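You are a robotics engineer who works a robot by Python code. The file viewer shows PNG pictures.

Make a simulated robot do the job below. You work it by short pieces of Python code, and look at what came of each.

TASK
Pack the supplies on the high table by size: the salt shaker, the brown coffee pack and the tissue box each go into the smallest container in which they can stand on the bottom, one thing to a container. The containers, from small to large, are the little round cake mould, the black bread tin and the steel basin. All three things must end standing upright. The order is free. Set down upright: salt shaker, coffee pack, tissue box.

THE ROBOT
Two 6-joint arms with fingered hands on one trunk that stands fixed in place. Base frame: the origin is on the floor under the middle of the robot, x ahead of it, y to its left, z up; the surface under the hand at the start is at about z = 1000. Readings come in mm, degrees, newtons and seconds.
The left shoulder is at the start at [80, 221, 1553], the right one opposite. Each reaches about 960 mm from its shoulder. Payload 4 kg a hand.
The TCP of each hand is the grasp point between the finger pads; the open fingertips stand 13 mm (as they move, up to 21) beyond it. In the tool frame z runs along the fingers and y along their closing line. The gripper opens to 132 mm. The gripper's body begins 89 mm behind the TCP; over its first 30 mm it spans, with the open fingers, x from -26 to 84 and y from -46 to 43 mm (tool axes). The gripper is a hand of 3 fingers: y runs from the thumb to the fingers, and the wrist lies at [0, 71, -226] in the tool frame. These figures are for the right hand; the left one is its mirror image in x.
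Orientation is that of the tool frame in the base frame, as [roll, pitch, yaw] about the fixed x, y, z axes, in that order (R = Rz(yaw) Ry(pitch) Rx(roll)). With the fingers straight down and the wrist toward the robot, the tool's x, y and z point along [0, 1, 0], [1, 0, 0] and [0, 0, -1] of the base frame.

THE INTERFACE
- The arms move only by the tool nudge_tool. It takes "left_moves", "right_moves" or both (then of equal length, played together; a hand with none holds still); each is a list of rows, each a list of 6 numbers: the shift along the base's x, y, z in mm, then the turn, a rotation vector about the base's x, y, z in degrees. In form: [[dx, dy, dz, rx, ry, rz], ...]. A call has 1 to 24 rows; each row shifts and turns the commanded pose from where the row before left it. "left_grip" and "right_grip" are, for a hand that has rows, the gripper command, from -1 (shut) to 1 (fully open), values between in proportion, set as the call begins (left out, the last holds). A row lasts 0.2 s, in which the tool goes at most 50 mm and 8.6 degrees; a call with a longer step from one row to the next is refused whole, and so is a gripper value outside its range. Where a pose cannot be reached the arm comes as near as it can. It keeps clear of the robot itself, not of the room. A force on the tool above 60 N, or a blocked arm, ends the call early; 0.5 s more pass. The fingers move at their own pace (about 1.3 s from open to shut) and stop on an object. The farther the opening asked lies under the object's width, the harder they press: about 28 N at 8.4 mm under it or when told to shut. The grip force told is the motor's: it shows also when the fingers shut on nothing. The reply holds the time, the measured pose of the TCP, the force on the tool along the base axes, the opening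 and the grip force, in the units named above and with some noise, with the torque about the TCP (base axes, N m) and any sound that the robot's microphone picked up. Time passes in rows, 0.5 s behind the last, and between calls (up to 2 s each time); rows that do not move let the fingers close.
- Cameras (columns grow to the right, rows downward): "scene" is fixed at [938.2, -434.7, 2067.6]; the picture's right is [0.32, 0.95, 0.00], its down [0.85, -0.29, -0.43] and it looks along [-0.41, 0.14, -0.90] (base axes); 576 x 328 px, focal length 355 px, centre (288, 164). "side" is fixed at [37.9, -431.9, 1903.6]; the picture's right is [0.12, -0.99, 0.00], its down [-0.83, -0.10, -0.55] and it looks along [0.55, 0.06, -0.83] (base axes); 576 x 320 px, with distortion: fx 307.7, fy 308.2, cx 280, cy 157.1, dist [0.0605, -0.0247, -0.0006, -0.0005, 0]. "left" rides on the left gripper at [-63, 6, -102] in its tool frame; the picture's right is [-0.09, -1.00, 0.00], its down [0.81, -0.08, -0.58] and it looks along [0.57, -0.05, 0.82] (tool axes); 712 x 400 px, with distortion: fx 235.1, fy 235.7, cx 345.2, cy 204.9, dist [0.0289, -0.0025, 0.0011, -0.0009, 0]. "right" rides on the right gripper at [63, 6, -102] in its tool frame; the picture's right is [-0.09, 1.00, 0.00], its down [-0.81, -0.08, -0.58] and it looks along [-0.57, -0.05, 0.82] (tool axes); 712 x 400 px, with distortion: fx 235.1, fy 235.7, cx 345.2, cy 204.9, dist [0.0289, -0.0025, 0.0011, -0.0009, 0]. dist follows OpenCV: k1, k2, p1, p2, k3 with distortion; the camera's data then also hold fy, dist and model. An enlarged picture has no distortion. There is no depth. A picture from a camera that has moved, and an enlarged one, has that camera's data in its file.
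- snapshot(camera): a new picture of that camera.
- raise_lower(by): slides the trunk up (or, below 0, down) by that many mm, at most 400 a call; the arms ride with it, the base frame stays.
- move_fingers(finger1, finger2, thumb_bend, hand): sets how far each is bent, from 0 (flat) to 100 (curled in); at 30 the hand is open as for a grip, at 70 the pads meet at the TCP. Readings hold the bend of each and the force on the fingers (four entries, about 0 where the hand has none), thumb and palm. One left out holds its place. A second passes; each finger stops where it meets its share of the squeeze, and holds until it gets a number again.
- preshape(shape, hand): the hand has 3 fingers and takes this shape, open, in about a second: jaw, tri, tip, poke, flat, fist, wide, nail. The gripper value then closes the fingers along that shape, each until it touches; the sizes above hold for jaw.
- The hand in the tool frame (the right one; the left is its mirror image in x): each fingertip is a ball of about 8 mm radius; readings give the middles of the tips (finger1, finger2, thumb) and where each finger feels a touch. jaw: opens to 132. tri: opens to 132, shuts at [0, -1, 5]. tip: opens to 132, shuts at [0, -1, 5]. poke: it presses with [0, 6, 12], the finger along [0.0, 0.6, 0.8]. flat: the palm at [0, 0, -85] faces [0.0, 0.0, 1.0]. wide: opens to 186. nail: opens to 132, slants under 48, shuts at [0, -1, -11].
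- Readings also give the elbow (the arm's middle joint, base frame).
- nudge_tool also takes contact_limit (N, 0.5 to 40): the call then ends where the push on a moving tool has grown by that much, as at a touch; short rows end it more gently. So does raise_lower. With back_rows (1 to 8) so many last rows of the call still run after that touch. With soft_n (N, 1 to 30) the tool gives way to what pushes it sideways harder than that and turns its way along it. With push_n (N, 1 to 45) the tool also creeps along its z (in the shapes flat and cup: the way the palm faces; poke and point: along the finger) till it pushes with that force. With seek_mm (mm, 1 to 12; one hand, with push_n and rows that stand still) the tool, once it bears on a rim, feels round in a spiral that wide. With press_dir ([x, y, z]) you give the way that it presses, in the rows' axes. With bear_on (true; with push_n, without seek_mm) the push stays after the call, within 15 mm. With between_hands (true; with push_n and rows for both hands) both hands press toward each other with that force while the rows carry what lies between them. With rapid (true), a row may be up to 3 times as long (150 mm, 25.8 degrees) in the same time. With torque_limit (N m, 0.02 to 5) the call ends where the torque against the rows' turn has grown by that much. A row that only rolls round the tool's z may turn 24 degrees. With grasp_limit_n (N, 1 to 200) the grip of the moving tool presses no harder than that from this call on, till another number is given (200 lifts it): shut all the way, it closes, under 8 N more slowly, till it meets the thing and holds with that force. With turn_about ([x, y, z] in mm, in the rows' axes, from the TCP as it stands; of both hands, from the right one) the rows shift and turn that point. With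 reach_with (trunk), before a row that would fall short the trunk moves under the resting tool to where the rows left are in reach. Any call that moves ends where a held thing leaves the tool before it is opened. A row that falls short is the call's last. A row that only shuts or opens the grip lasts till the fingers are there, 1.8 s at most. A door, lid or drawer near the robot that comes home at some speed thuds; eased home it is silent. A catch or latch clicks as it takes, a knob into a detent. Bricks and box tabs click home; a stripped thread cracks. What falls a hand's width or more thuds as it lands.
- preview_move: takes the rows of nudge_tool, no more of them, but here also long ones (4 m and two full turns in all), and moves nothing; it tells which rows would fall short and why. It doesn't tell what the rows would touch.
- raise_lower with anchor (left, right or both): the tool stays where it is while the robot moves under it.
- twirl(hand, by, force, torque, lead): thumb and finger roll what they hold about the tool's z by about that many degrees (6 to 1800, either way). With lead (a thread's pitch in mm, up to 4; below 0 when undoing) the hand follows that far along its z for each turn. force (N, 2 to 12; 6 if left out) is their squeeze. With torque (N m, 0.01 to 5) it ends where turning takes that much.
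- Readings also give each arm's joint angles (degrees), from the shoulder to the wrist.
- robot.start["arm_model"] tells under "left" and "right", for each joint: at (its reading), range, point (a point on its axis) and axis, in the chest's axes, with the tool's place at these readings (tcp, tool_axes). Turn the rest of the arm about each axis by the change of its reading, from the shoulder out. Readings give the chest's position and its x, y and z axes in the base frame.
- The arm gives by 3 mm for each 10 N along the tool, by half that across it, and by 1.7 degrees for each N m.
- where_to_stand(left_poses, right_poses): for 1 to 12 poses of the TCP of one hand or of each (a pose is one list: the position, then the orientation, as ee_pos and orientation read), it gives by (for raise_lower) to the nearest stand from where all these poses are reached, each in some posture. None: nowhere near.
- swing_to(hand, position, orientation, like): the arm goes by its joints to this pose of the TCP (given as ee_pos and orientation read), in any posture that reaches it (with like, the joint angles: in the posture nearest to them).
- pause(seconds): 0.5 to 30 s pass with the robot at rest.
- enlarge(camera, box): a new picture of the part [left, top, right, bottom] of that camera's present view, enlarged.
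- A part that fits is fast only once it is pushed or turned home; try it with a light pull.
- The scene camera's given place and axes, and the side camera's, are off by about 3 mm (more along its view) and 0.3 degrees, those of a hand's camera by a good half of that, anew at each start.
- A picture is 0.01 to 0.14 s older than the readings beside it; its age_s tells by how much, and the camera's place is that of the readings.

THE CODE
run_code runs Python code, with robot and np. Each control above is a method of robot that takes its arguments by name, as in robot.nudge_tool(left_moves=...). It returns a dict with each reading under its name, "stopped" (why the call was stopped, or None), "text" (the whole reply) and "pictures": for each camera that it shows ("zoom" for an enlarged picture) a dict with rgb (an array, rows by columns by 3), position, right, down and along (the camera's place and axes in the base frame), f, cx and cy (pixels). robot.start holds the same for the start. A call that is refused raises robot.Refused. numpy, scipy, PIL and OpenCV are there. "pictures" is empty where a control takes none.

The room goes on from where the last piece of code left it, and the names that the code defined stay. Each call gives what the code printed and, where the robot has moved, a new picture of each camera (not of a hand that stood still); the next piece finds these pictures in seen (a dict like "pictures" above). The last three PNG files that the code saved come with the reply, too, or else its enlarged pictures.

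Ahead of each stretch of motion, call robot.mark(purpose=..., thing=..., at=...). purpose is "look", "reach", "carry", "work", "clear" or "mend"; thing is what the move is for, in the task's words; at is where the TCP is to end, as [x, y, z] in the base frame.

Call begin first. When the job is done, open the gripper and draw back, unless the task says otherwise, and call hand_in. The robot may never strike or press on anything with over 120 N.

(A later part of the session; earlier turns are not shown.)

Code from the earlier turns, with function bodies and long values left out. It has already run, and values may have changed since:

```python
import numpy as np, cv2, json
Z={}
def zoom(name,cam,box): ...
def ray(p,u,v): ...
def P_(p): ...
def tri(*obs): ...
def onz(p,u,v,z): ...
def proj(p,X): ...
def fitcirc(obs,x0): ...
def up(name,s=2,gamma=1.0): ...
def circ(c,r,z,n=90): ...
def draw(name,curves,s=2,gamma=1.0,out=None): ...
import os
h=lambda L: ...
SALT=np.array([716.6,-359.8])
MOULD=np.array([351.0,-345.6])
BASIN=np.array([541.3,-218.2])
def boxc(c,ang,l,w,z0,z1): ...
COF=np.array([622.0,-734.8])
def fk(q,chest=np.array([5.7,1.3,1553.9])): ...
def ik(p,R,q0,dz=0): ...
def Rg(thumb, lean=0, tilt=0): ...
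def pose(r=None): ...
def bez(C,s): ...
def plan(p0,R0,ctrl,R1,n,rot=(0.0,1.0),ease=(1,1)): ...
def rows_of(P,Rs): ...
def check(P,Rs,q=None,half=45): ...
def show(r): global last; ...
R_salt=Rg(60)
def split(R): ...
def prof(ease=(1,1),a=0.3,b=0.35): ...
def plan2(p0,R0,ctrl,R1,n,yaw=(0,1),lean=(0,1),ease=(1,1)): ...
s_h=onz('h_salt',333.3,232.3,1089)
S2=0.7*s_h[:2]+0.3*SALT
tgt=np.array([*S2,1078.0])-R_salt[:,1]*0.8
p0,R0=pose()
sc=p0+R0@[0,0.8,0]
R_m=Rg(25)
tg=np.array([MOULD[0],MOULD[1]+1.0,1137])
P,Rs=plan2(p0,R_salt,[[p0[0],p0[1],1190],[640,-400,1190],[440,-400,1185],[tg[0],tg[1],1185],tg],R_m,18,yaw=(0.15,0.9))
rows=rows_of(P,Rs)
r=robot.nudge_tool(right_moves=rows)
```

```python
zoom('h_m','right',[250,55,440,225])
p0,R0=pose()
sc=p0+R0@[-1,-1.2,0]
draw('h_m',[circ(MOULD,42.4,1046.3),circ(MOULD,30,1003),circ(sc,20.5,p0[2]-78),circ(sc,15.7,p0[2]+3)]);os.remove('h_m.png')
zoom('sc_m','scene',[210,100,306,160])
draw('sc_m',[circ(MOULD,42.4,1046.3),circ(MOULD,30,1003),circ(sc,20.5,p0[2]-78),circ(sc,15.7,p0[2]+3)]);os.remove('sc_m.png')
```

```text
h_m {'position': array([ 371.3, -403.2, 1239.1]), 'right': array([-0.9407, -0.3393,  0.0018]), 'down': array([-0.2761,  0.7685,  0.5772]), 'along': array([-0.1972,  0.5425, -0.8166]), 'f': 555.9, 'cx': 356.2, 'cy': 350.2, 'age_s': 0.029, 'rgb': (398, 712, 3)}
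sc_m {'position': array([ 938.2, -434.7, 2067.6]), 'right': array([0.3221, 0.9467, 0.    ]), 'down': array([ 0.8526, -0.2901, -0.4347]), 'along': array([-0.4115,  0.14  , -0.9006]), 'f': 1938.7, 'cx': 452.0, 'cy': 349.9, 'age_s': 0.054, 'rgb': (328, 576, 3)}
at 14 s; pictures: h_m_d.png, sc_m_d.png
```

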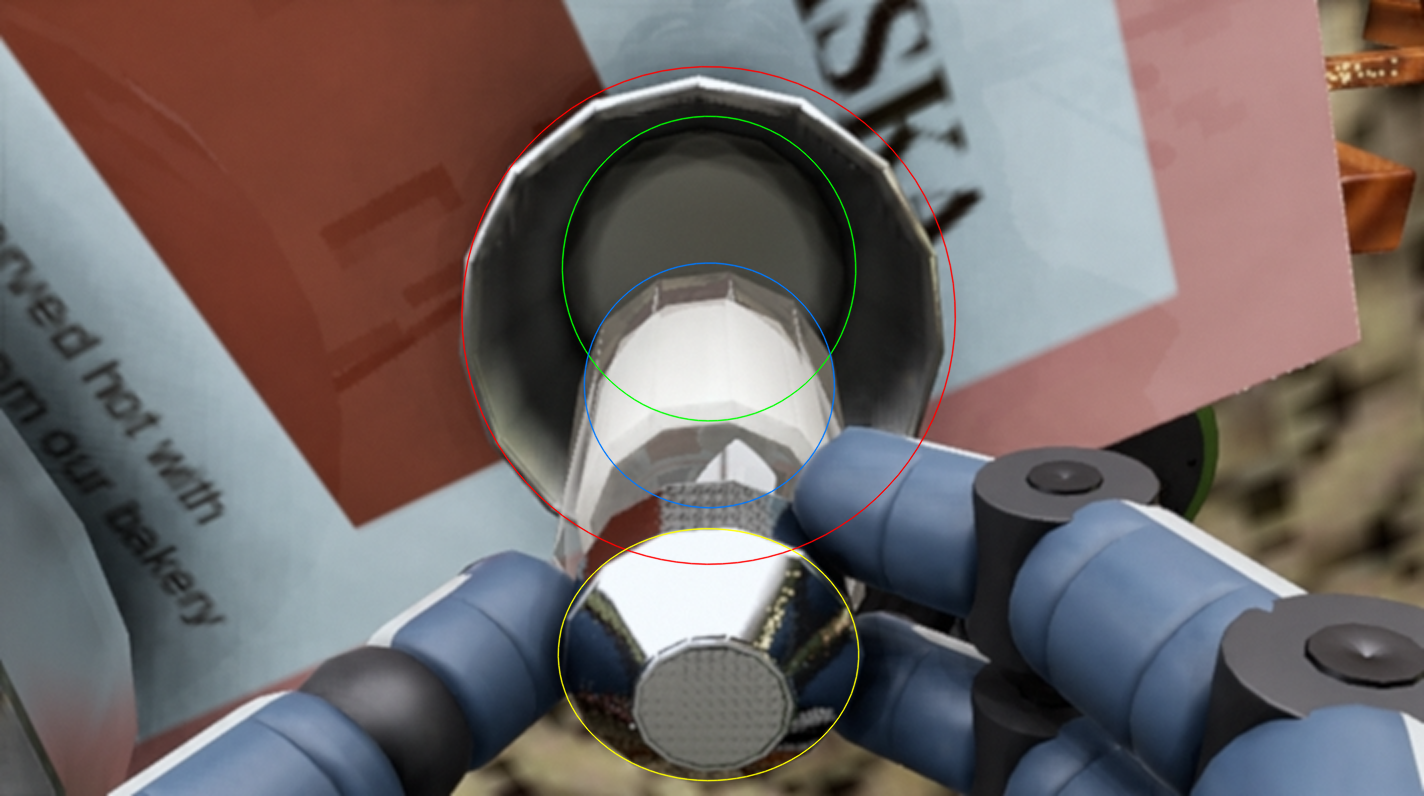

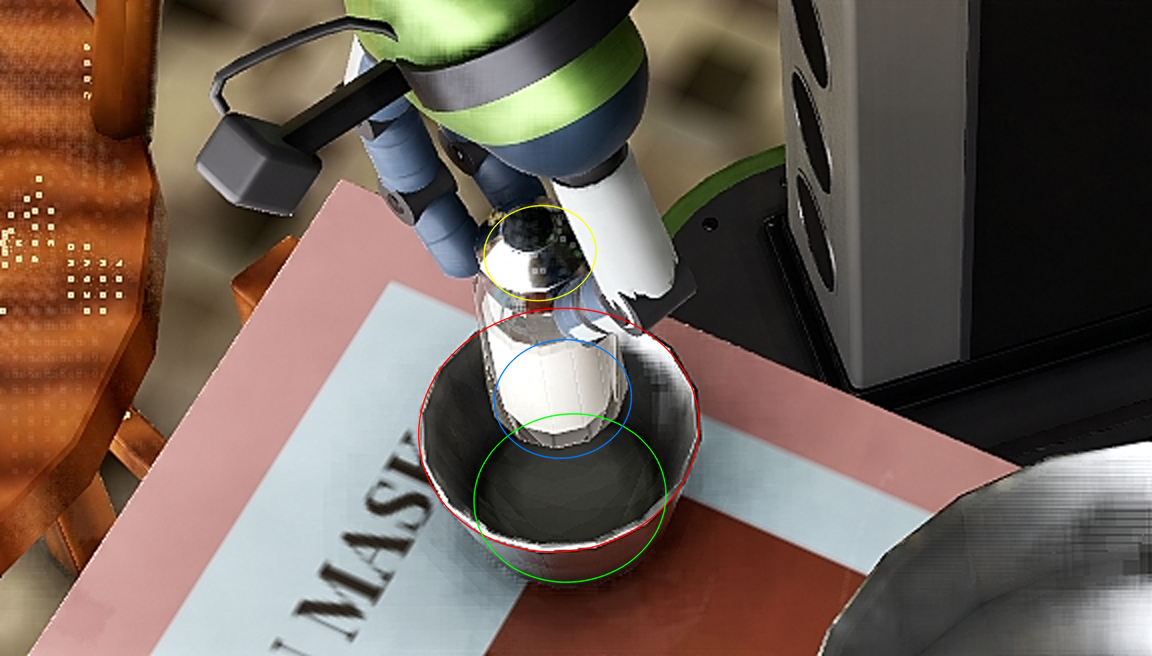

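```python
rows=[[0.7,0.1,-5,0,0,0],[0.7,0.1,-5,0,0,0]]+[[0,0,-5,0,0,0]]*7+[[0,0,-3,0,0,0]]*2+[[0,0,-2,0,0,0]]*7
r=robot.nudge_tool(right_moves=rows,contact_limit=2.5);show(r)
```

```text
stopped: stopped in row 16 (right hand): the force on the tool changed by as much as was asked; the commanded pose now lies on the row's line, as far along as the tool got
  time_s 17.7
  right_ee_pos [351.0, -343.5, 1081.3]
  right_orientation [-180.0, 0.0, -64.9]
  right_force [-0.1, -0.1, 0.7]
  right_ft_torque [-0.02, 0.0, 0.03]
  right_grip_width 24.3
  right_grasp_force 12.6
  right_bend [64.0, 63.0, 62.0]
  right_finger forces [5.3, 6.2, 0.0, 0.0, 10.7, 0.0]
  right_fingertips [[12.0, 17.9, 4.5], [-12.5, 19.3, 5.3], [0.0, -21.8, 4.7]]
  right_joint angles [36.7, -15.7, 0.0, 133.5, 34.7, -95.0, 128.5]
  chest position [3.7, -0.0, 1552.8]
  ["right joints allow a turn about the tool's z of: [40.0, -30.0]", "stopped in row 16 (right hand): the force on the tool changed by as much as was asked; the commanded pose now lies on the row's line, as far along as the tool got"] ['right_touch: [[9.0, 14.3, 6.7], [-8.9, 14.4, 5.3], [-1.7, -14.8, 4.3]]']
at 18 s; pictures: scene, right, side
```

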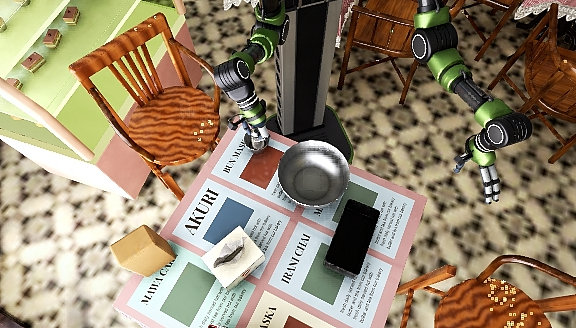

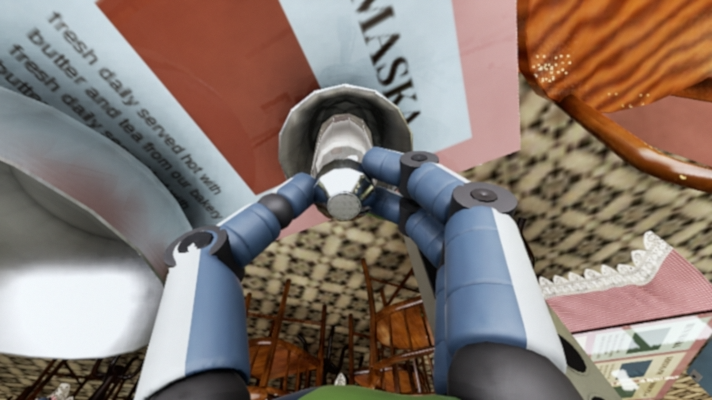

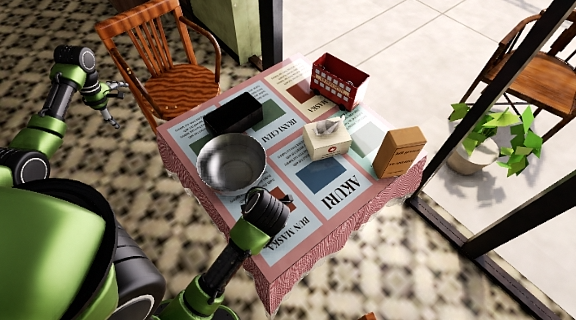

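```python
robot.mark(purpose="clear",thing="salt shaker",at=[353,-344,1135])
rows=[[0]*6,[0,0,5,0,0,0],[0,0,12,0,0,0],[0.5,0,18,0,0,0],[1.5,-0.5,18,0,0,0]]
r=robot.nudge_tool(right_moves=rows,right_grip=-0.05);show(r)
p0,R0=pose()
R_t=Rg(23.2)
TIS=np.array([701.4,-515.0])
P,Rs=plan2(p0,R_m,[[370,-350,1180],[560,-450,1200],[*TIS,1225],[*TIS,1120]],R_t,16)
rows=rows_of(P,Rs);check(P,Rs,half=75)
print(robot.preview_move(right_moves=rows)['text'])
```

```text
stopped: None
  time_s 20.4
  right_ee_pos [354.2, -345.7, 1134.3]
  right_orientation [-179.8, 0.1, -64.9]
  right_force [-0.5, 0.5, -0.2]
  right_ft_torque [0.02, 0.0, 0.02]
  right_grip_width 62.2
  right_grasp_force 0.0
  right_bend [51.0, 51.0, 51.0]
  right_finger forces [0.1, 0.0, 0.1, 0.0, 0.0, 0.0]
  right_fingertips [[11.7, 39.1, 4.8], [-11.8, 39.2, 6.1], [-0.1, -40.1, 4.7]]
  right_joint angles [37.0, -11.0, 0.0, 139.4, 35.9, -103.7, 134.6]
  chest position [3.8, -0.0, 1552.8]
  ["right joints allow a turn about the tool's z of: [40.0, -20.0]"] []
rows 16 max step 38.6 max turn 0.1
[ 354. -346. 1134.] q [  36.6  -10.6  138.8   35.5 -103.7  134.7] 0.0 thumb [ 422. -314. 1129.] fing [ 286. -377. 1129.] elb [  56. -201. 1179.]
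[ 358. -347. 1141.] q [  36.4   -9.3  138.9   35.5 -104.7  135.7] 0.0 thumb [ 426. -315. 1136.] fing [ 290. -379. 1136.] elb [  63. -206. 1178.]
[ 368. -352. 1150.] q [  35.9   -6.6  138.2   35.6 -106.   137.3] 0.0 thumb [ 436. -320. 1145.] fing [ 300. -383. 1145.] elb [  77. -217. 1177.]
[ 386. -360. 1159.] q [  35.2   -2.7  136.1   35.5 -107.2  138.9] 0.0 thumb [ 454. -329. 1154.] fing [ 318. -392. 1154.] elb [  98. -232. 1178.]
[ 411. -373. 1168.] q [  34.4    2.2  132.4   35.2 -107.8  140.2] 0.0 thumb [ 479. -341. 1163.] fing [ 343. -404. 1163.] elb [ 125. -249. 1181.]
[ 443. -388. 1177.] q [  33.6    7.8  127.2   34.8 -107.7  141. ] 0.0 thumb [ 511. -357. 1172.] fing [ 374. -420. 1172.] elb [ 155. -269. 1188.]
[ 477. -405. 1184.] q [  32.9   13.3  120.9   34.2 -106.7  141. ] 0.0 thumb [ 545. -374. 1179.] fing [ 408. -436. 1179.] elb [ 185. -287. 1198.]
[ 511. -422. 1189.] q [  32.3   18.6  114.    33.6 -105.1  140.5] 0.0 thumb [ 579. -392. 1184.] fing [ 442. -453. 1184.] elb [ 213. -303. 1211.]
[ 545. -440. 1192.] q [  31.8   23.7  106.5   33.  -102.8  139.6] 0.0 thumb [ 614. -409. 1187.] fing [ 477. -470. 1187.] elb [ 239. -318. 1227.]
[ 580. -457. 1194.] q [ 31.4  28.7  98.3  32.3 -99.9 138.2] 0.0 thumb [ 649. -426. 1189.] fing [ 511. -487. 1189.] elb [ 263. -331. 1244.]
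[ 615. -474. 1192.] q [ 31.   33.8  89.1  31.8 -96.2 136.4] 0.0 thumb [ 683. -443. 1187.] fing [ 546. -504. 1187.] elb [ 287. -344. 1264.]
[ 648. -490. 1186.] q [ 30.7  38.7  79.1  31.4 -91.6 134.1] 0.0 thumb [ 717. -460. 1181.] fing [ 579. -520. 1181.] elb [ 308. -355. 1286.]
[ 675. -502. 1174.] q [ 30.4  42.8  69.4  31.2 -86.7 131.5] 0.0 thumb [ 743. -472. 1169.] fing [ 606. -532. 1169.] elb [ 325. -363. 1306.]
[ 692. -510. 1157.] q [ 30.3  45.5  61.5  31.4 -82.1 129. ] 0.0 thumb [ 761. -481. 1152.] fing [ 623. -540. 1152.] elb [ 335. -368. 1319.]
[ 699. -514. 1140.] q [ 30.2  46.6  56.5  31.7 -78.7 127.1] 0.0 thumb [ 768. -484. 1135.] fing [ 630. -544. 1135.] elb [ 339. -370. 1325.]
[ 701. -515. 1127.] q [ 30.2  46.8  54.   31.9 -76.7 125.9] 0.0 thumb [ 770. -485. 1122.] fing [ 632. -544. 1122.] elb [ 340. -370. 1326.]
[ 701. -515. 1120.] q [ 30.2  46.8  52.9  32.  -75.7 125.3] 0.0 thumb [ 770. -485. 1115.] fing [ 632. -545. 1115.] elb [ 340. -370. 1326.]
every row is in reach
right fingertips at the last pose, as now bent (base frame): [[670.0, -540.0, 1114.0], [660.0, -518.0, 1113.0], [738.0, -498.0, 1115.0]]
at 20 s; pictures: scene, right, side
```

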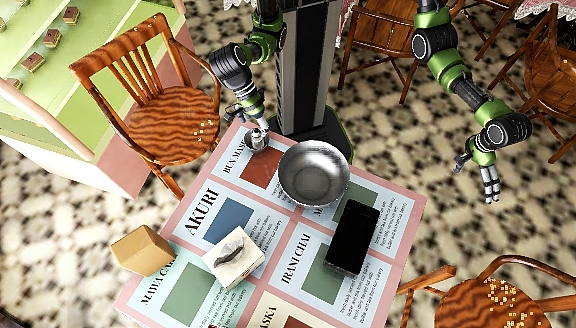

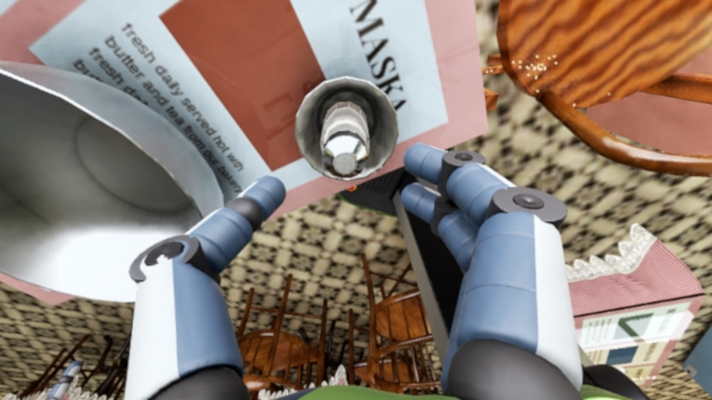

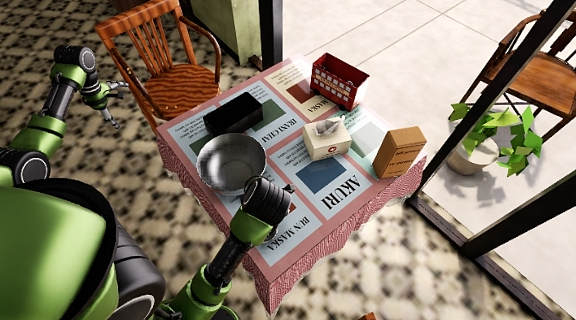

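```python
robot.mark(purpose="reach",thing="tissue box",at=[701.4,-515,1054])
r=robot.nudge_tool(right_moves=rows,right_grip=1.0);show(r)
Z['h2']=robot.snapshot(camera='right')['pictures']['right']
draw('h2',boxc(TIS,-66.8,133,108.5,1000,1074)+boxc(COF,-72.5,98,63,1000,1187))
```

```text
stopped: None
  time_s 24.0
  right_ee_pos [701.3, -514.5, 1118.3]
  right_orientation [179.8, 0.2, -66.8]
  right_force [0.1, 0.2, -0.3]
  right_ft_torque [-0.03, 0.02, 0.0]
  right_grip_width 131.9
  right_grasp_force 0.0
  right_bend [30.0, 30.0, 25.0]
  right_finger forces [0.0, 0.0, 0.0, 0.0, 0.0, 0.1]
  right_fingertips [[11.5, 74.1, 5.4], [-12.2, 74.3, 4.7], [0.0, -73.7, 4.0]]
  right_joint angles [30.2, 45.8, 0.0, 55.3, 32.0, -76.9, 126.1]
  chest position [5.2, -0.8, 1553.3]
  ["right joints allow a turn about the tool's z of: [40.0, -40.0]"] []
at 24 s; pictures: scene, right, side, h2_d.png
```

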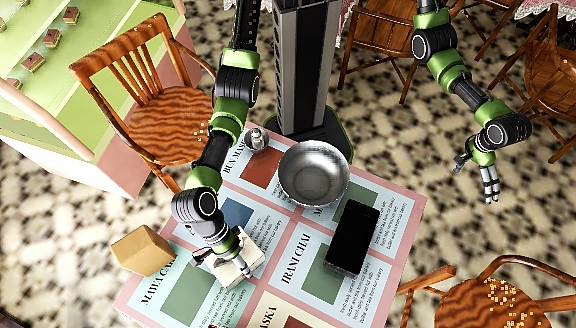

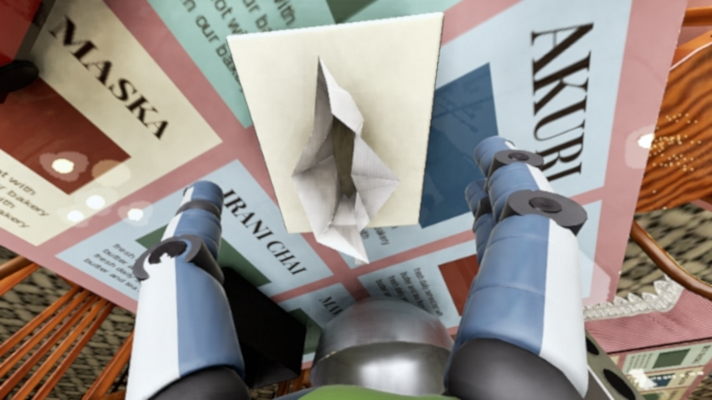

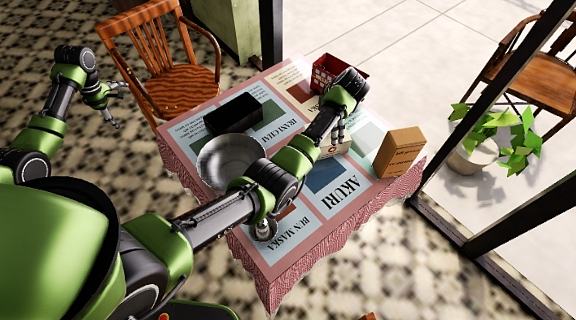

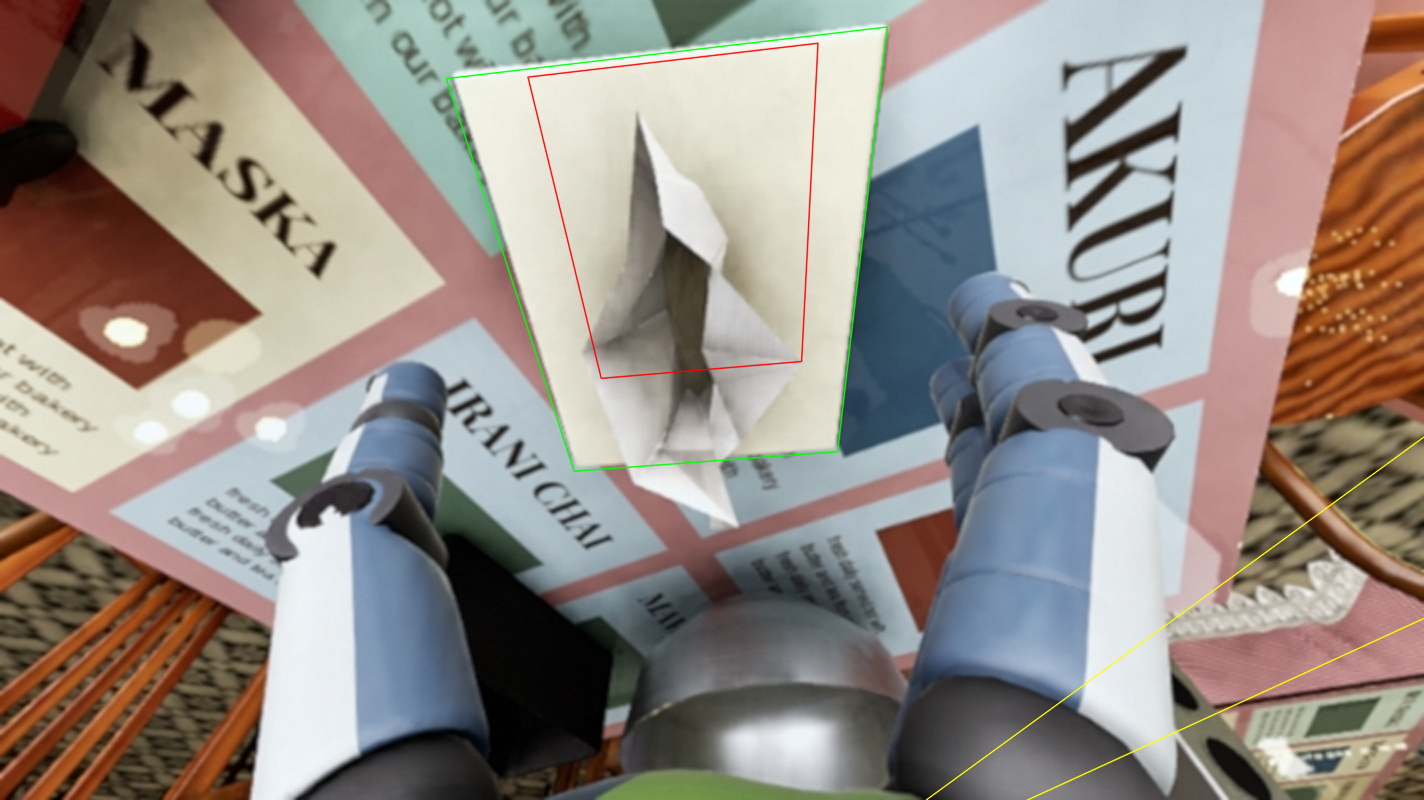

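```python
p0,R0=pose()
tgt=np.array([701.4,-515.4,1056.0])
P,Rs=plan2(p0,R_t,[[tgt[0],tgt[1],1090],tgt],R_t,7)
rows=rows_of(P,Rs)
r=robot.nudge_tool(right_moves=rows);show(r)
if r['stopped'] is None and np.linalg.norm(pose()[0]-tgt)<4 and np.linalg.norm(r['right_force'])<3:
    r=robot.nudge_tool(right_moves=[[0]*6],right_grip=-1,grasp_limit_n=15);show(r)
```

```text
rows 7 max step 12.6 max turn 0.0
stopped: None
  time_s 25.8
  right_ee_pos [700.6, -515.5, 1056.5]
  right_orientation [179.8, 0.2, -66.8]
  right_force [-0.2, 0.0, 0.1]
  right_ft_torque [0.03, 0.0, 0.01]
  right_grip_width 131.9
  right_grasp_force 0.1
  right_bend [30.0, 30.0, 25.0]
  right_finger forces [0.0, 0.0, 0.1, 0.0, 0.0, 0.0]
  right_fingertips [[11.5, 74.1, 5.4], [-12.2, 74.3, 4.7], [0.0, -73.7, 4.0]]
  right_joint angles [30.2, 46.1, 0.0, 44.2, 33.8, -67.9, 119.9]
  chest position [5.2, -0.8, 1553.3]
  ["right joints allow a turn about the tool's z of: [40.0, -20.0]"] []
stopped: None
  time_s 27.3
  right_ee_pos [700.7, -515.2, 1056.5]
  right_orientation [179.8, 0.2, -66.8]
  right_force [0.3, 0.0, 1.4]
  right_ft_torque [-0.02, 0.06, 0.03]
  right_grip_width 110.6
  right_grasp_force 14.7
  right_bend [38.0, 38.0, 36.0]
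  right_finger forces [5.8, 4.5, 0.1, 0.0, 11.0, 0.1]
  right_fingertips [[12.4, 60.9, 5.7], [-12.1, 60.8, 5.8], [-0.6, -61.5, 5.2]]
  right_joint angles [30.2, 46.2, 0.0, 44.2, 33.8, -67.8, 119.9]
  chest position [5.2, -0.7, 1553.3]
  ["right joints allow a turn about the tool's z of: [40.0, -20.0]"] ['right_touch: [[12.0, 54.4, 6.1], [-11.7, 54.8, 5.9], [-0.3, -52.5, -18.4]]']
at 27 s; pictures: scene, right, side
```

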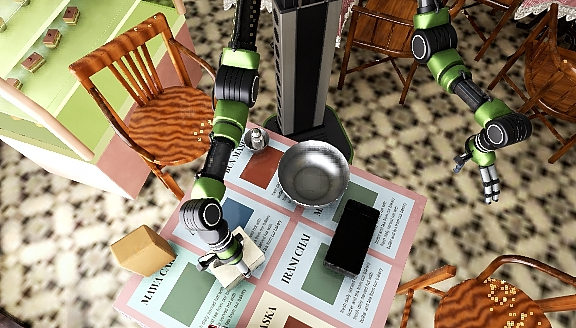

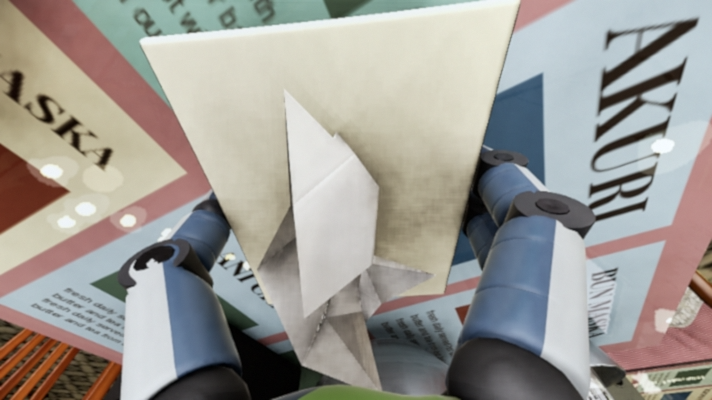

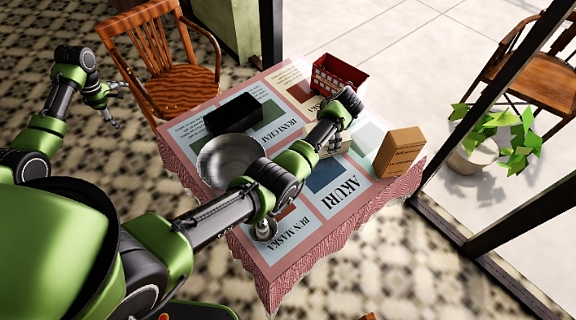

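```python
p0,R0=pose()
R_b=Rg(48)
tg=np.array([541.6,-217.3,1162])
P,Rs=plan2(p0,R_t,[[p0[0],p0[1],1170],[680,-480,1205],[560,-260,1200],[tg[0],tg[1],1205],tg],R_b,20,yaw=(0.2,0.9))
rows=rows_of(P,Rs);check(P,Rs,half=62)
print([(round(float(np.linalg.norm(p[:2]-BASIN)-109-86)),round(p[2]-56.5-1089)) for p in P])
pv=robot.preview_move(right_moves=rows)['text'];print(pv)
if pv.startswith('every row'):
    robot.mark(purpose="carry",thing="tissue box",at=[541.6,-217.3,1087])
    r=robot.nudge_tool(right_moves=rows);show(r)
```

```text
rows 20 max step 30.5 max turn 2.2
[ 701. -515. 1056.] q [ 30.2  47.2  41.3  34.2 -66.4 118.8] 0.0 thumb [ 758. -491. 1052.] fing [ 644. -540. 1052.] elb [ 341. -371. 1328.]
[ 701. -515. 1062.] q [ 30.2  47.   42.6  33.9 -67.3 119.5] 0.0 thumb [ 758. -491. 1057.] fing [ 644. -540. 1057.] elb [ 340. -371. 1327.]
[ 701. -515. 1072.] q [ 30.2  46.7  44.9  33.5 -68.9 120.7] 0.0 thumb [ 758. -490. 1067.] fing [ 644. -539. 1067.] elb [ 339. -370. 1326.]
[ 700. -514. 1086.] q [ 30.1  46.2  48.3  32.9 -71.3 122.4] 0.0 thumb [ 757. -489. 1081.] fing [ 643. -538. 1081.] elb [ 338. -369. 1323.]
[ 698. -511. 1105.] q [ 30.   45.4  52.8  32.2 -74.4 124.7] 0.0 thumb [ 755. -486. 1100.] fing [ 641. -535. 1100.] elb [ 335. -367. 1319.]
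[ 694. -503. 1127.] q [ 29.6  44.2  58.7  31.7 -78.4 127. ] 0.0 thumb [ 750. -478. 1122.] fing [ 637. -528. 1122.] elb [ 332. -362. 1313.]
[ 685. -487. 1148.] q [ 28.8  42.2  66.   31.4 -83.2 129.4] 0.0 thumb [ 741. -461. 1143.] fing [ 629. -513. 1143.] elb [ 326. -355. 1303.]
[ 673. -465. 1165.] q [ 27.6  39.5  73.7  31.6 -87.9 131.4] 0.0 thumb [ 728. -437. 1160.] fing [ 617. -493. 1160.] elb [ 318. -344. 1290.]
[ 659. -440. 1176.] q [ 26.2  36.8  80.6  31.9 -91.9 133. ] 0.0 thumb [ 713. -410. 1171.] fing [ 605. -470. 1171.] elb [ 310. -332. 1278.]
[ 645. -414. 1184.] q [ 24.6  34.1  86.8  32.3 -95.1 134.4] 0.0 thumb [ 698. -382. 1179.] fing [ 592. -447. 1179.] elb [ 301. -320. 1266.]
[ 631. -388. 1189.] q [ 22.9  31.5  92.4  32.7 -97.9 135.7] 0.0 thumb [ 682. -353. 1184.] fing [ 579. -422. 1184.] elb [ 291. -309. 1255.]
[ 616. -361. 1193.] q [  20.9   29.    97.5   33.  -100.1  137. ] 0.0 thumb [ 667. -325. 1188.] fing [ 566. -398. 1188.] elb [ 282. -297. 1245.]
[ 602. -334. 1195.] q [  18.7   26.5  102.2   33.3 -102.   138.1] 0.0 thumb [ 651. -296. 1190.] fing [ 553. -373. 1190.] elb [ 272. -284. 1236.]
[ 588. -307. 1196.] q [  16.4   24.1  106.4   33.5 -103.4  139.2] 0.0 thumb [ 635. -267. 1191.] fing [ 541. -348. 1191.] elb [ 261. -273. 1228.]
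[ 575. -282. 1195.] q [  14.    21.9  109.9   33.6 -104.5  140.1] 0.0 thumb [ 620. -240. 1190.] fing [ 529. -324. 1190.] elb [ 251. -262. 1221.]
[ 563. -261. 1193.] q [  11.8   20.   112.5   33.7 -105.1  140.6] 0.0 thumb [ 607. -217. 1188.] fing [ 519. -304. 1188.] elb [ 242. -253. 1215.]
[ 554. -242. 1190.] q [   9.8   18.4  114.4   33.6 -105.1  140.9] 0.0 thumb [ 597. -198. 1185.] fing [ 511. -287. 1185.] elb [ 233. -246. 1211.]
[ 547. -228. 1184.] q [   8.2   16.8  115.6   33.2 -104.6  141. ] 0.0 thumb [ 589. -183. 1179.] fing [ 505. -274. 1179.] elb [ 225. -241. 1207.]
[ 543. -220. 1175.] q [   7.2   15.4  115.9   32.8 -103.5  140.7] 0.0 thumb [ 584. -174. 1170.] fing [ 501. -266. 1170.] elb [ 216. -237. 1203.]
[ 542. -218. 1167.] q [   6.9   14.5  115.6   32.5 -102.3  140.3] 0.0 thumb [ 583. -172. 1162.] fing [ 500. -264. 1162.] elb [ 211. -236. 1201.]
[ 542. -217. 1162.] q [   6.9   14.   115.2   32.4 -101.6  139.8] 0.0 thumb [ 583. -171. 1157.] fing [ 500. -263. 1157.] elb [ 208. -235. 1200.]
[(142, -89), (142, -84), (142, -74), (140, -59), (137, -41), (128, -19), (110, 3), (84, 19), (56, 31), (27, 38), (-3, 44), (-33, 47), (-64, 50), (-94, 50), (-123, 50), (-147, 48), (-168, 44), (-183, 39), (-193, 30), (-194, 21), (-194, 16)]
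every row is in reach
right fingertips at the last pose, as now bent (base frame): [[510.0, -270.0, 1157.0], [492.0, -254.0, 1157.0], [582.0, -171.0, 1157.0]]
stopped: None
  time_s 32.5
  right_ee_pos [541.5, -216.6, 1161.2]
  right_orientation [179.9, -0.1, -42.0]
  right_force [-0.7, -0.7, -0.5]
  right_ft_torque [0.02, -0.02, 0.02]
  right_grip_width 108.0
  right_grasp_force 15.1
  right_bend [38.0, 38.0, 37.0]
  right_finger forces [7.2, 6.7, 0.0, 0.0, 13.9, 0.1]
  right_fingertips [[11.8, 60.3, 5.9], [-11.1, 60.2, 6.2], [-0.1, -60.0, 5.5]]
  right_joint angles [6.6, 13.9, 0.0, 116.2, 32.2, -102.0, 140.2]
  chest position [4.4, -0.6, 1552.9]
  ["right joints allow a turn about the tool's z of: [30.0, -20.0]"] ['right_touch: [[12.4, 54.3, 6.1], [-11.7, 53.6, 5.3], [0.1, -53.0, -18.0]]']
at 33 s; pictures: scene, right, side
```

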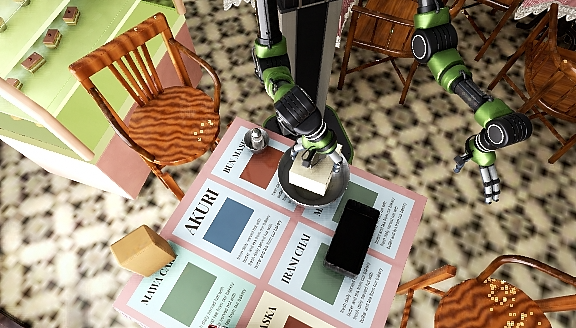

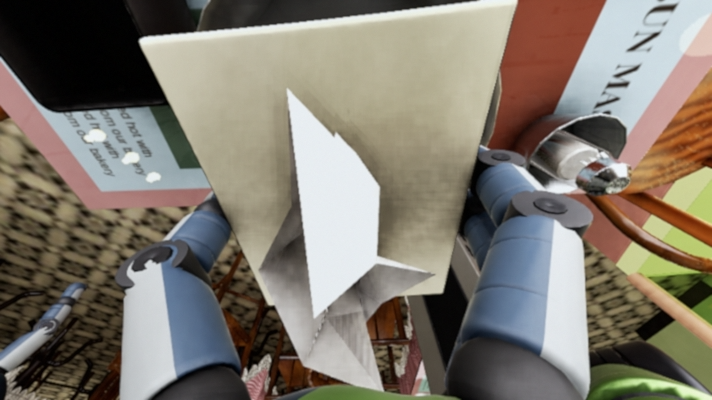

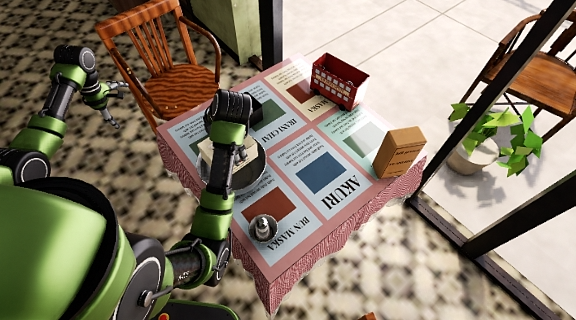

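```python
p0,R0=pose()
cur=[circ(BASIN,109,1089)]+boxc(p0[:2],-42,133,108.5,p0[2]-56.5,p0[2]+17.5)
zoom('sc_b3','scene',[250,125,380,215]);draw('sc_b3',cur);os.remove('sc_b3.png')
zoom('sd_b3','side',[170,120,300,205]);draw('sd_b3',cur);os.remove('sd_b3.png')
```

```text
sc_b3 {'position': array([ 938.2, -434.7, 2067.6]), 'right': array([0.3221, 0.9467, 0.    ]), 'down': array([ 0.8526, -0.2901, -0.4347]), 'along': array([-0.4115,  0.14  , -0.9006]), 'f': 1292.5, 'cx': 189.6, 'cy': 142.1, 'age_s': 0.034, 'rgb': (328, 576, 3)}
sd_b3 {'position': array([  37.9, -431.9, 1903.6]), 'right': array([ 0.1172, -0.9931,  0.    ]), 'down': array([-0.8291, -0.0979, -0.5504]), 'along': array([ 0.5466,  0.0645, -0.8349]), 'f': 1161.9, 'cx': 456.3, 'cy': 139.6, 'age_s': 0.044, 'rgb': (320, 576, 3)}
at 33 s; pictures: sc_b3_d.png, sd_b3_d.png
```

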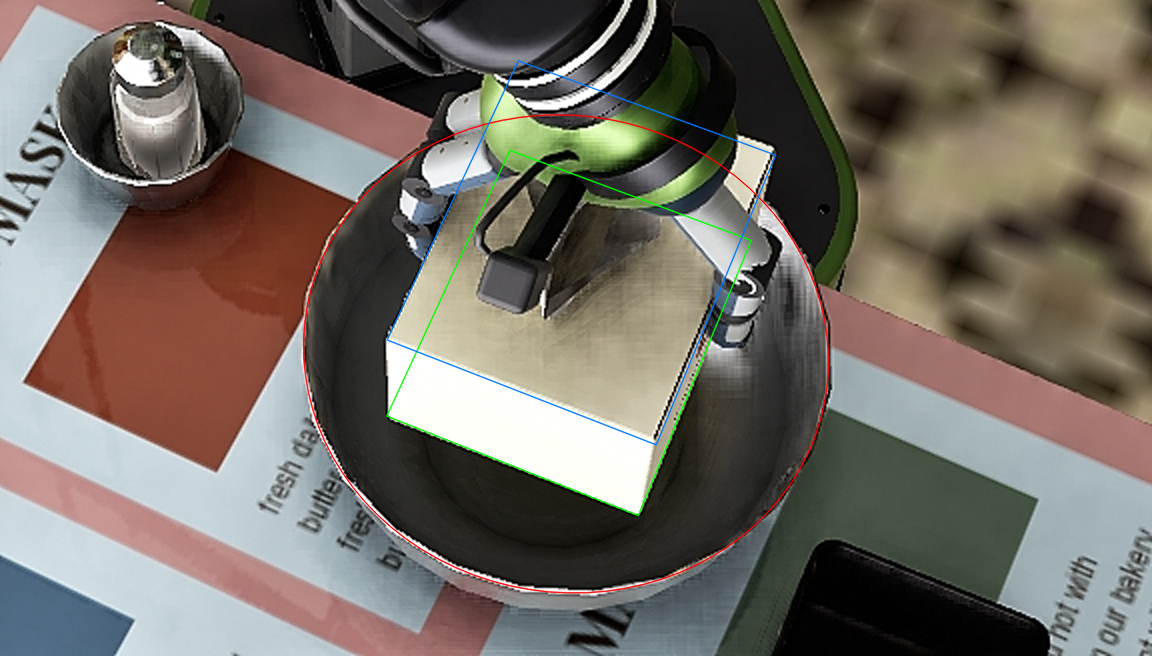

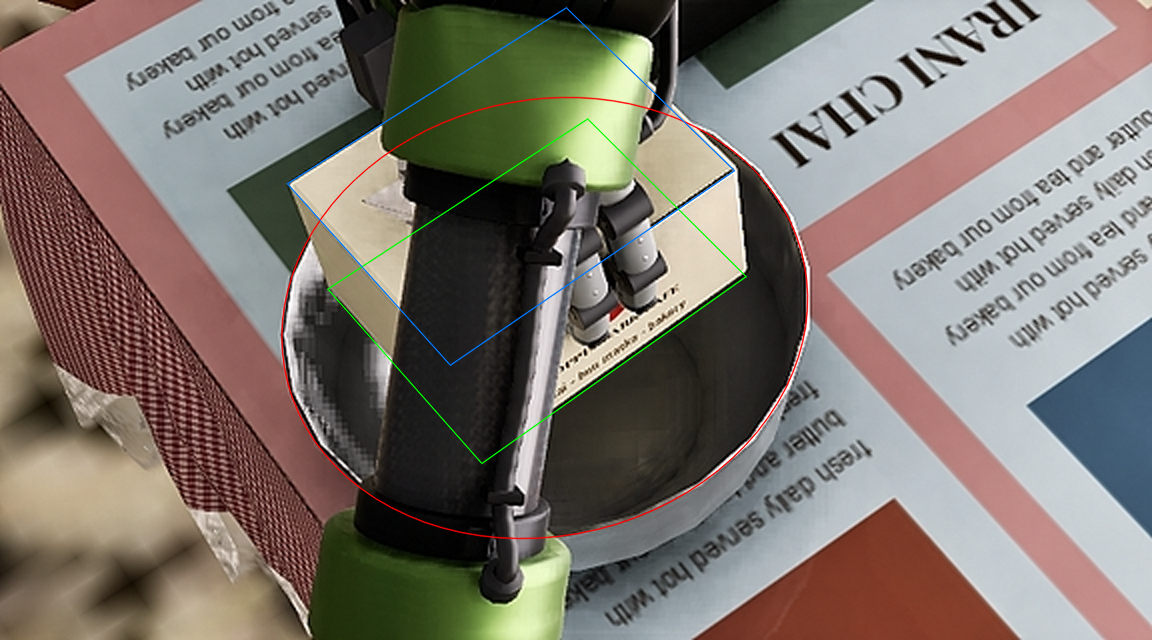

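```python
rows=[[0.3,-0.7,-10,0,0,0]]*2+[[0,0,-10,0,0,0]]*4+[[0,0,-4,0,0,0]]+[[0,0,-2.5,0,0,0]]*17
r=robot.nudge_tool(right_moves=rows,contact_limit=3.0);show(r)
```

```text
stopped: stopped in row 13 (right hand): the force on the tool changed by as much as was asked; the commanded pose now lies on the row's line, as far along as the tool got
  time_s 36.8
  right_ee_pos [542.3, -217.0, 1089.8]
  right_orientation [179.9, -0.1, -42.0]
  right_force [-1.6, 0.3, -0.4]
  right_ft_torque [0.02, -0.05, -0.01]
  right_grip_width 107.6
  right_grasp_force 15.1
  right_bend [39.0, 38.0, 38.0]
  right_finger forces [7.3, 6.7, 0.0, 0.0, 13.7, 0.1]
  right_fingertips [[11.8, 60.3, 5.9], [-11.1, 60.2, 6.2], [-0.1, -60.0, 5.5]]
  right_joint angles [6.7, 8.9, 0.0, 109.6, 31.5, -92.1, 133.9]
  chest position [4.2, -0.8, 1552.9]
  ["right joints allow a turn about the tool's z of: [40.0, -40.0]", "stopped in row 13 (right hand): the force on the tool changed by as much as was asked; the commanded pose now lies on the row's line, as far along as the tool got"] ['right_touch: [[11.3, 54.3, 5.9], [-11.8, 54.2, 6.2], [0.0, -52.0, -18.1]]']
at 37 s; pictures: scene, right, side
```

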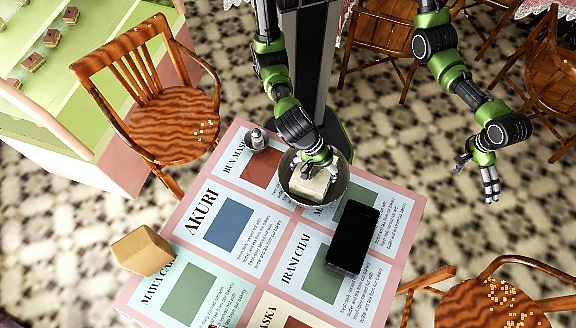

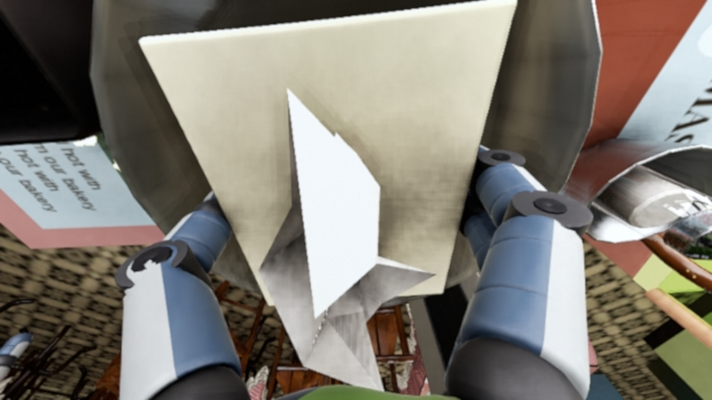

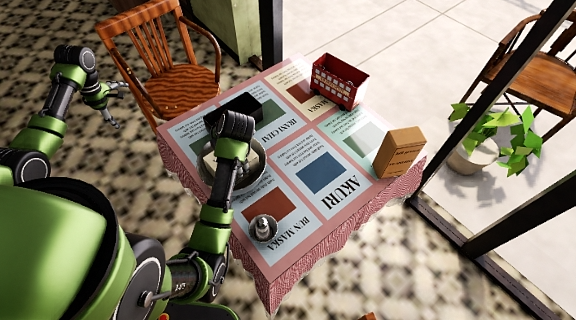

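```python
robot.mark(purpose="clear",thing="tissue box",at=[544,-222,1190])
rows=[[0]*6,[0,0,6,0,0,0],[0,0,15,0,0,0],[0,0,25,0,0,0],[0.5,-1,28,0,0,0],[1.5,-4,26,0,0,0]]
r=robot.nudge_tool(right_moves=rows,right_grip=1.0);show(r)
p0,R0=pose()
R_c=Rg(17.5,18)
COF=np.array([622.2,-734.0])
cg=np.array([*COF,1148.0]);cg[:2]-=5*R_c[:2,2]
P,Rs=plan2(p0,R_b,[[548,-240,1250],[595,-560,1290],[cg[0],cg[1],1315],[cg[0],cg[1],1222]],R_c,19,yaw=(0.1,0.85),lean=(0.05,0.8))
rows=rows_of(P,Rs);check(P,Rs,half=60)
print(robot.preview_move(right_moves=rows)['text'])
print(ik(cg,R_c,[45,47,0,53,29,-67,106]))
```

```text
stopped: None
  time_s 39.4
  right_ee_pos [544.5, -223.8, 1189.5]
  right_orientation [179.9, -0.1, -42.0]
  right_force [-0.1, -0.2, -0.3]
  right_ft_torque [-0.01, 0.0, 0.0]
  right_grip_width 132.0
  right_grasp_force 0.1
  right_bend [30.0, 30.0, 23.0]
  right_finger forces [0.1, 0.0, 0.0, 0.0, 0.0, 0.0]
  right_fingertips [[12.2, 73.5, 6.2], [-11.9, 73.9, 5.5], [-0.7, -74.4, 5.2]]
  right_joint angles [7.5, 16.9, 0.0, 117.8, 33.2, -106.1, 142.2]
  chest position [4.5, -0.7, 1552.9]
  ["right joints allow a turn about the tool's z of: [30.0, -20.0]"] []
rows 19 max step 41.9 max turn 3.1
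[ 544. -224. 1190.] q [   7.7   17.   116.4   33.4 -105.5  141.7] 0.0 thumb [ 585. -179. 1184.] fing [ 504. -268. 1184.] elb [ 226. -239. 1207.]
[ 545. -227. 1196.] q [   8.1   17.8  116.7   33.8 -106.5  142. ] 0.0 thumb [ 585. -182. 1191.] fing [ 505. -272. 1191.] elb [ 231. -241. 1209.]
[ 547. -237. 1206.] q [   9.2   19.1  116.8   34.2 -108.1  141.8] 0.0 thumb [ 587. -192. 1201.] fing [ 507. -282. 1201.] elb [ 238. -245. 1213.]
[ 549. -254. 1217.] q [  11.    20.6  116.8   34.2 -109.7  141.3] 0.0 thumb [ 590. -211. 1211.] fing [ 509. -299. 1212.] elb [ 246. -252. 1217.]
[ 553. -279. 1227.] q [  13.3   22.3  116.4   33.6 -110.9  140.4] 0.0 thumb [ 595. -237. 1221.] fing [ 511. -322. 1224.] elb [ 254. -261. 1222.]
[ 558. -311. 1238.] q [  16.3   24.3  115.5   32.8 -111.7  139.3] 0.0 thumb [ 602. -271. 1231.] fing [ 514. -353. 1235.] elb [ 263. -273. 1229.]
[ 564. -350. 1248.] q [  19.9   26.6  113.7   32.1 -112.   137.6] 0.0 thumb [ 610. -311. 1240.] fing [ 518. -389. 1245.] elb [ 271. -289. 1237.]
[ 570. -390. 1257.] q [  23.5   29.   111.1   31.4 -111.6  135.5] 0.0 thumb [ 618. -354. 1249.] fing [ 523. -427. 1255.] elb [ 278. -306. 1245.]
[ 576. -431. 1264.] q [  27.    31.5  108.    30.6 -110.5  133.3] 0.0 thumb [ 626. -397. 1256.] fing [ 527. -466. 1262.] elb [ 285. -324. 1255.]
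[ 582. -472. 1271.] q [  30.1   34.   104.4   29.8 -108.7  131. ] 0.0 thumb [ 633. -441. 1263.] fing [ 532. -505. 1269.] elb [ 290. -341. 1265.]
[ 588. -513. 1276.] q [  33.1   36.6  100.2   28.9 -106.3  128.8] 0.0 thumb [ 641. -485. 1268.] fing [ 537. -543. 1274.] elb [ 294. -359. 1277.]
[ 595. -554. 1279.] q [  35.9   39.2   95.4   28.1 -103.1  126.5] 0.0 thumb [ 649. -528. 1272.] fing [ 541. -582. 1277.] elb [ 297. -376. 1288.]
[ 601. -596. 1281.] q [ 38.4  42.   89.9  27.4 -99.4 124.2] 0.0 thumb [ 656. -572. 1275.] fing [ 547. -621. 1279.] elb [ 300. -393. 1302.]
[ 607. -636. 1281.] q [ 40.7  44.8  83.7  26.9 -95.  122.1] 0.0 thumb [ 663. -615. 1275.] fing [ 552. -659. 1277.] elb [ 302. -410. 1316.]
[ 612. -671. 1277.] q [ 42.6  47.5  77.3  26.8 -90.7 120. ] 0.0 thumb [ 669. -652. 1271.] fing [ 556. -692. 1273.] elb [ 303. -424. 1330.]
[ 617. -699. 1269.] q [ 44.1  49.8  70.9  27.1 -86.6 117.9] 0.0 thumb [ 674. -681. 1264.] fing [ 560. -719. 1264.] elb [ 304. -436. 1342.]
[ 620. -719. 1256.] q [ 45.2  51.5  65.2  27.6 -83.1 115.7] 0.0 thumb [ 677. -702. 1251.] fing [ 563. -738. 1252.] elb [ 304. -445. 1351.]
[ 621. -729. 1241.] q [ 45.7  52.1  61.4  28.1 -80.4 113.8] 0.0 thumb [ 679. -712. 1237.] fing [ 564. -749. 1237.] elb [ 304. -448. 1355.]
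[ 622. -732. 1229.] q [ 45.9  51.9  59.7  28.4 -78.8 112.7] 0.0 thumb [ 679. -716. 1224.] fing [ 565. -752. 1224.] elb [ 302. -449. 1353.]
[ 622. -733. 1222.] q [ 45.9  51.6  59.1  28.5 -78.  112.3] 0.0 thumb [ 679. -716. 1217.] fing [ 565. -752. 1217.] elb [ 302. -448. 1352.]
every row is in reach
right fingertips at the last pose, as now bent (base frame): [[555.0, -767.0, 1221.0], [548.0, -745.0, 1213.0], [693.0, -711.0, 1218.0]]
(array([ 45.9,  48.9,   0. ,  51.6,  30. , -69.1, 107.1]), 0.0)
at 39 s; pictures: scene, right, side
```

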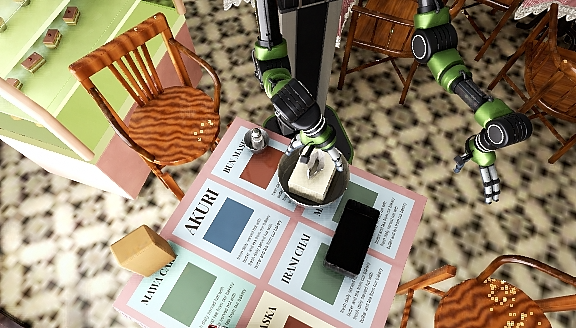

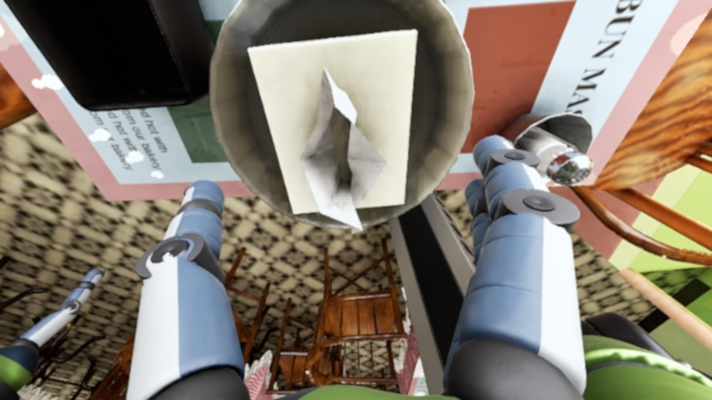

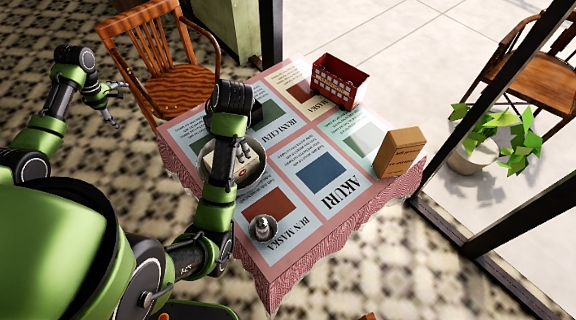

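```python
Z['h3']=seen['right'];Z['s3']=seen['side']
c=[onz('h3',u,v,1106) for u,v in [(247,47),(418,29),(405,204),(292,214)]]
print(c,[round(float(np.linalg.norm(c[i]-c[(i+1)%4])),1) for i in range(4)],np.mean(c,0))
post=onz('s3',412,203,0);print('post',post,onz('s3',560,5,1300))
if np.linalg.norm(post[:2]-COF)>350:
    robot.mark(purpose="reach",thing="coffee pack",at=[float(x) for x in cg.round(1)])
    r=robot.nudge_tool(right_moves=rows,right_grip=0.55);show(r)
    Z['h4']=robot.snapshot(camera='right')['pictures']['right']
    draw('h4',boxc(COF,-72.5,98,63,1000,1186))
```

```text
[array([ 629.9, -222.6, 1106. ]), array([ 555.6, -304.2, 1106. ]), array([ 455.9, -213.7, 1106. ]), array([ 529.1, -130. , 1106. ])] [110.4, 134.6, 111.2, 136.9] [ 542.625 -217.625 1106.   ]
post [ 1023.  -1204.1     0. ] [ 1138.2 -1234.8  1300. ]
stopped: None
  time_s 44.6
  right_ee_pos [621.2, -731.5, 1221.9]
  right_orientation [179.7, -18.1, -72.2]
  right_force [0.3, -0.4, 0.6]
  right_ft_torque [0.05, 0.0, 0.01]
  right_grip_width 101.5
  right_grasp_force 0.0
  right_bend [39.0, 39.0, 39.0]
  right_finger forces [0.0, 0.0, 0.0, 0.0, 0.0, 0.1]
  right_fingertips [[12.4, 58.7, 6.1], [-12.1, 59.5, 6.3], [0.7, -60.4, 4.2]]
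  right_joint angles [45.9, 50.8, 0.0, 61.4, 28.5, -79.1, 112.7]
  chest position [5.2, -2.9, 1552.4]
  ["right joints allow a turn about the tool's z of: [50.0, -50.0]"] []
at 45 s; pictures: scene, right, side, h4_d.png
```

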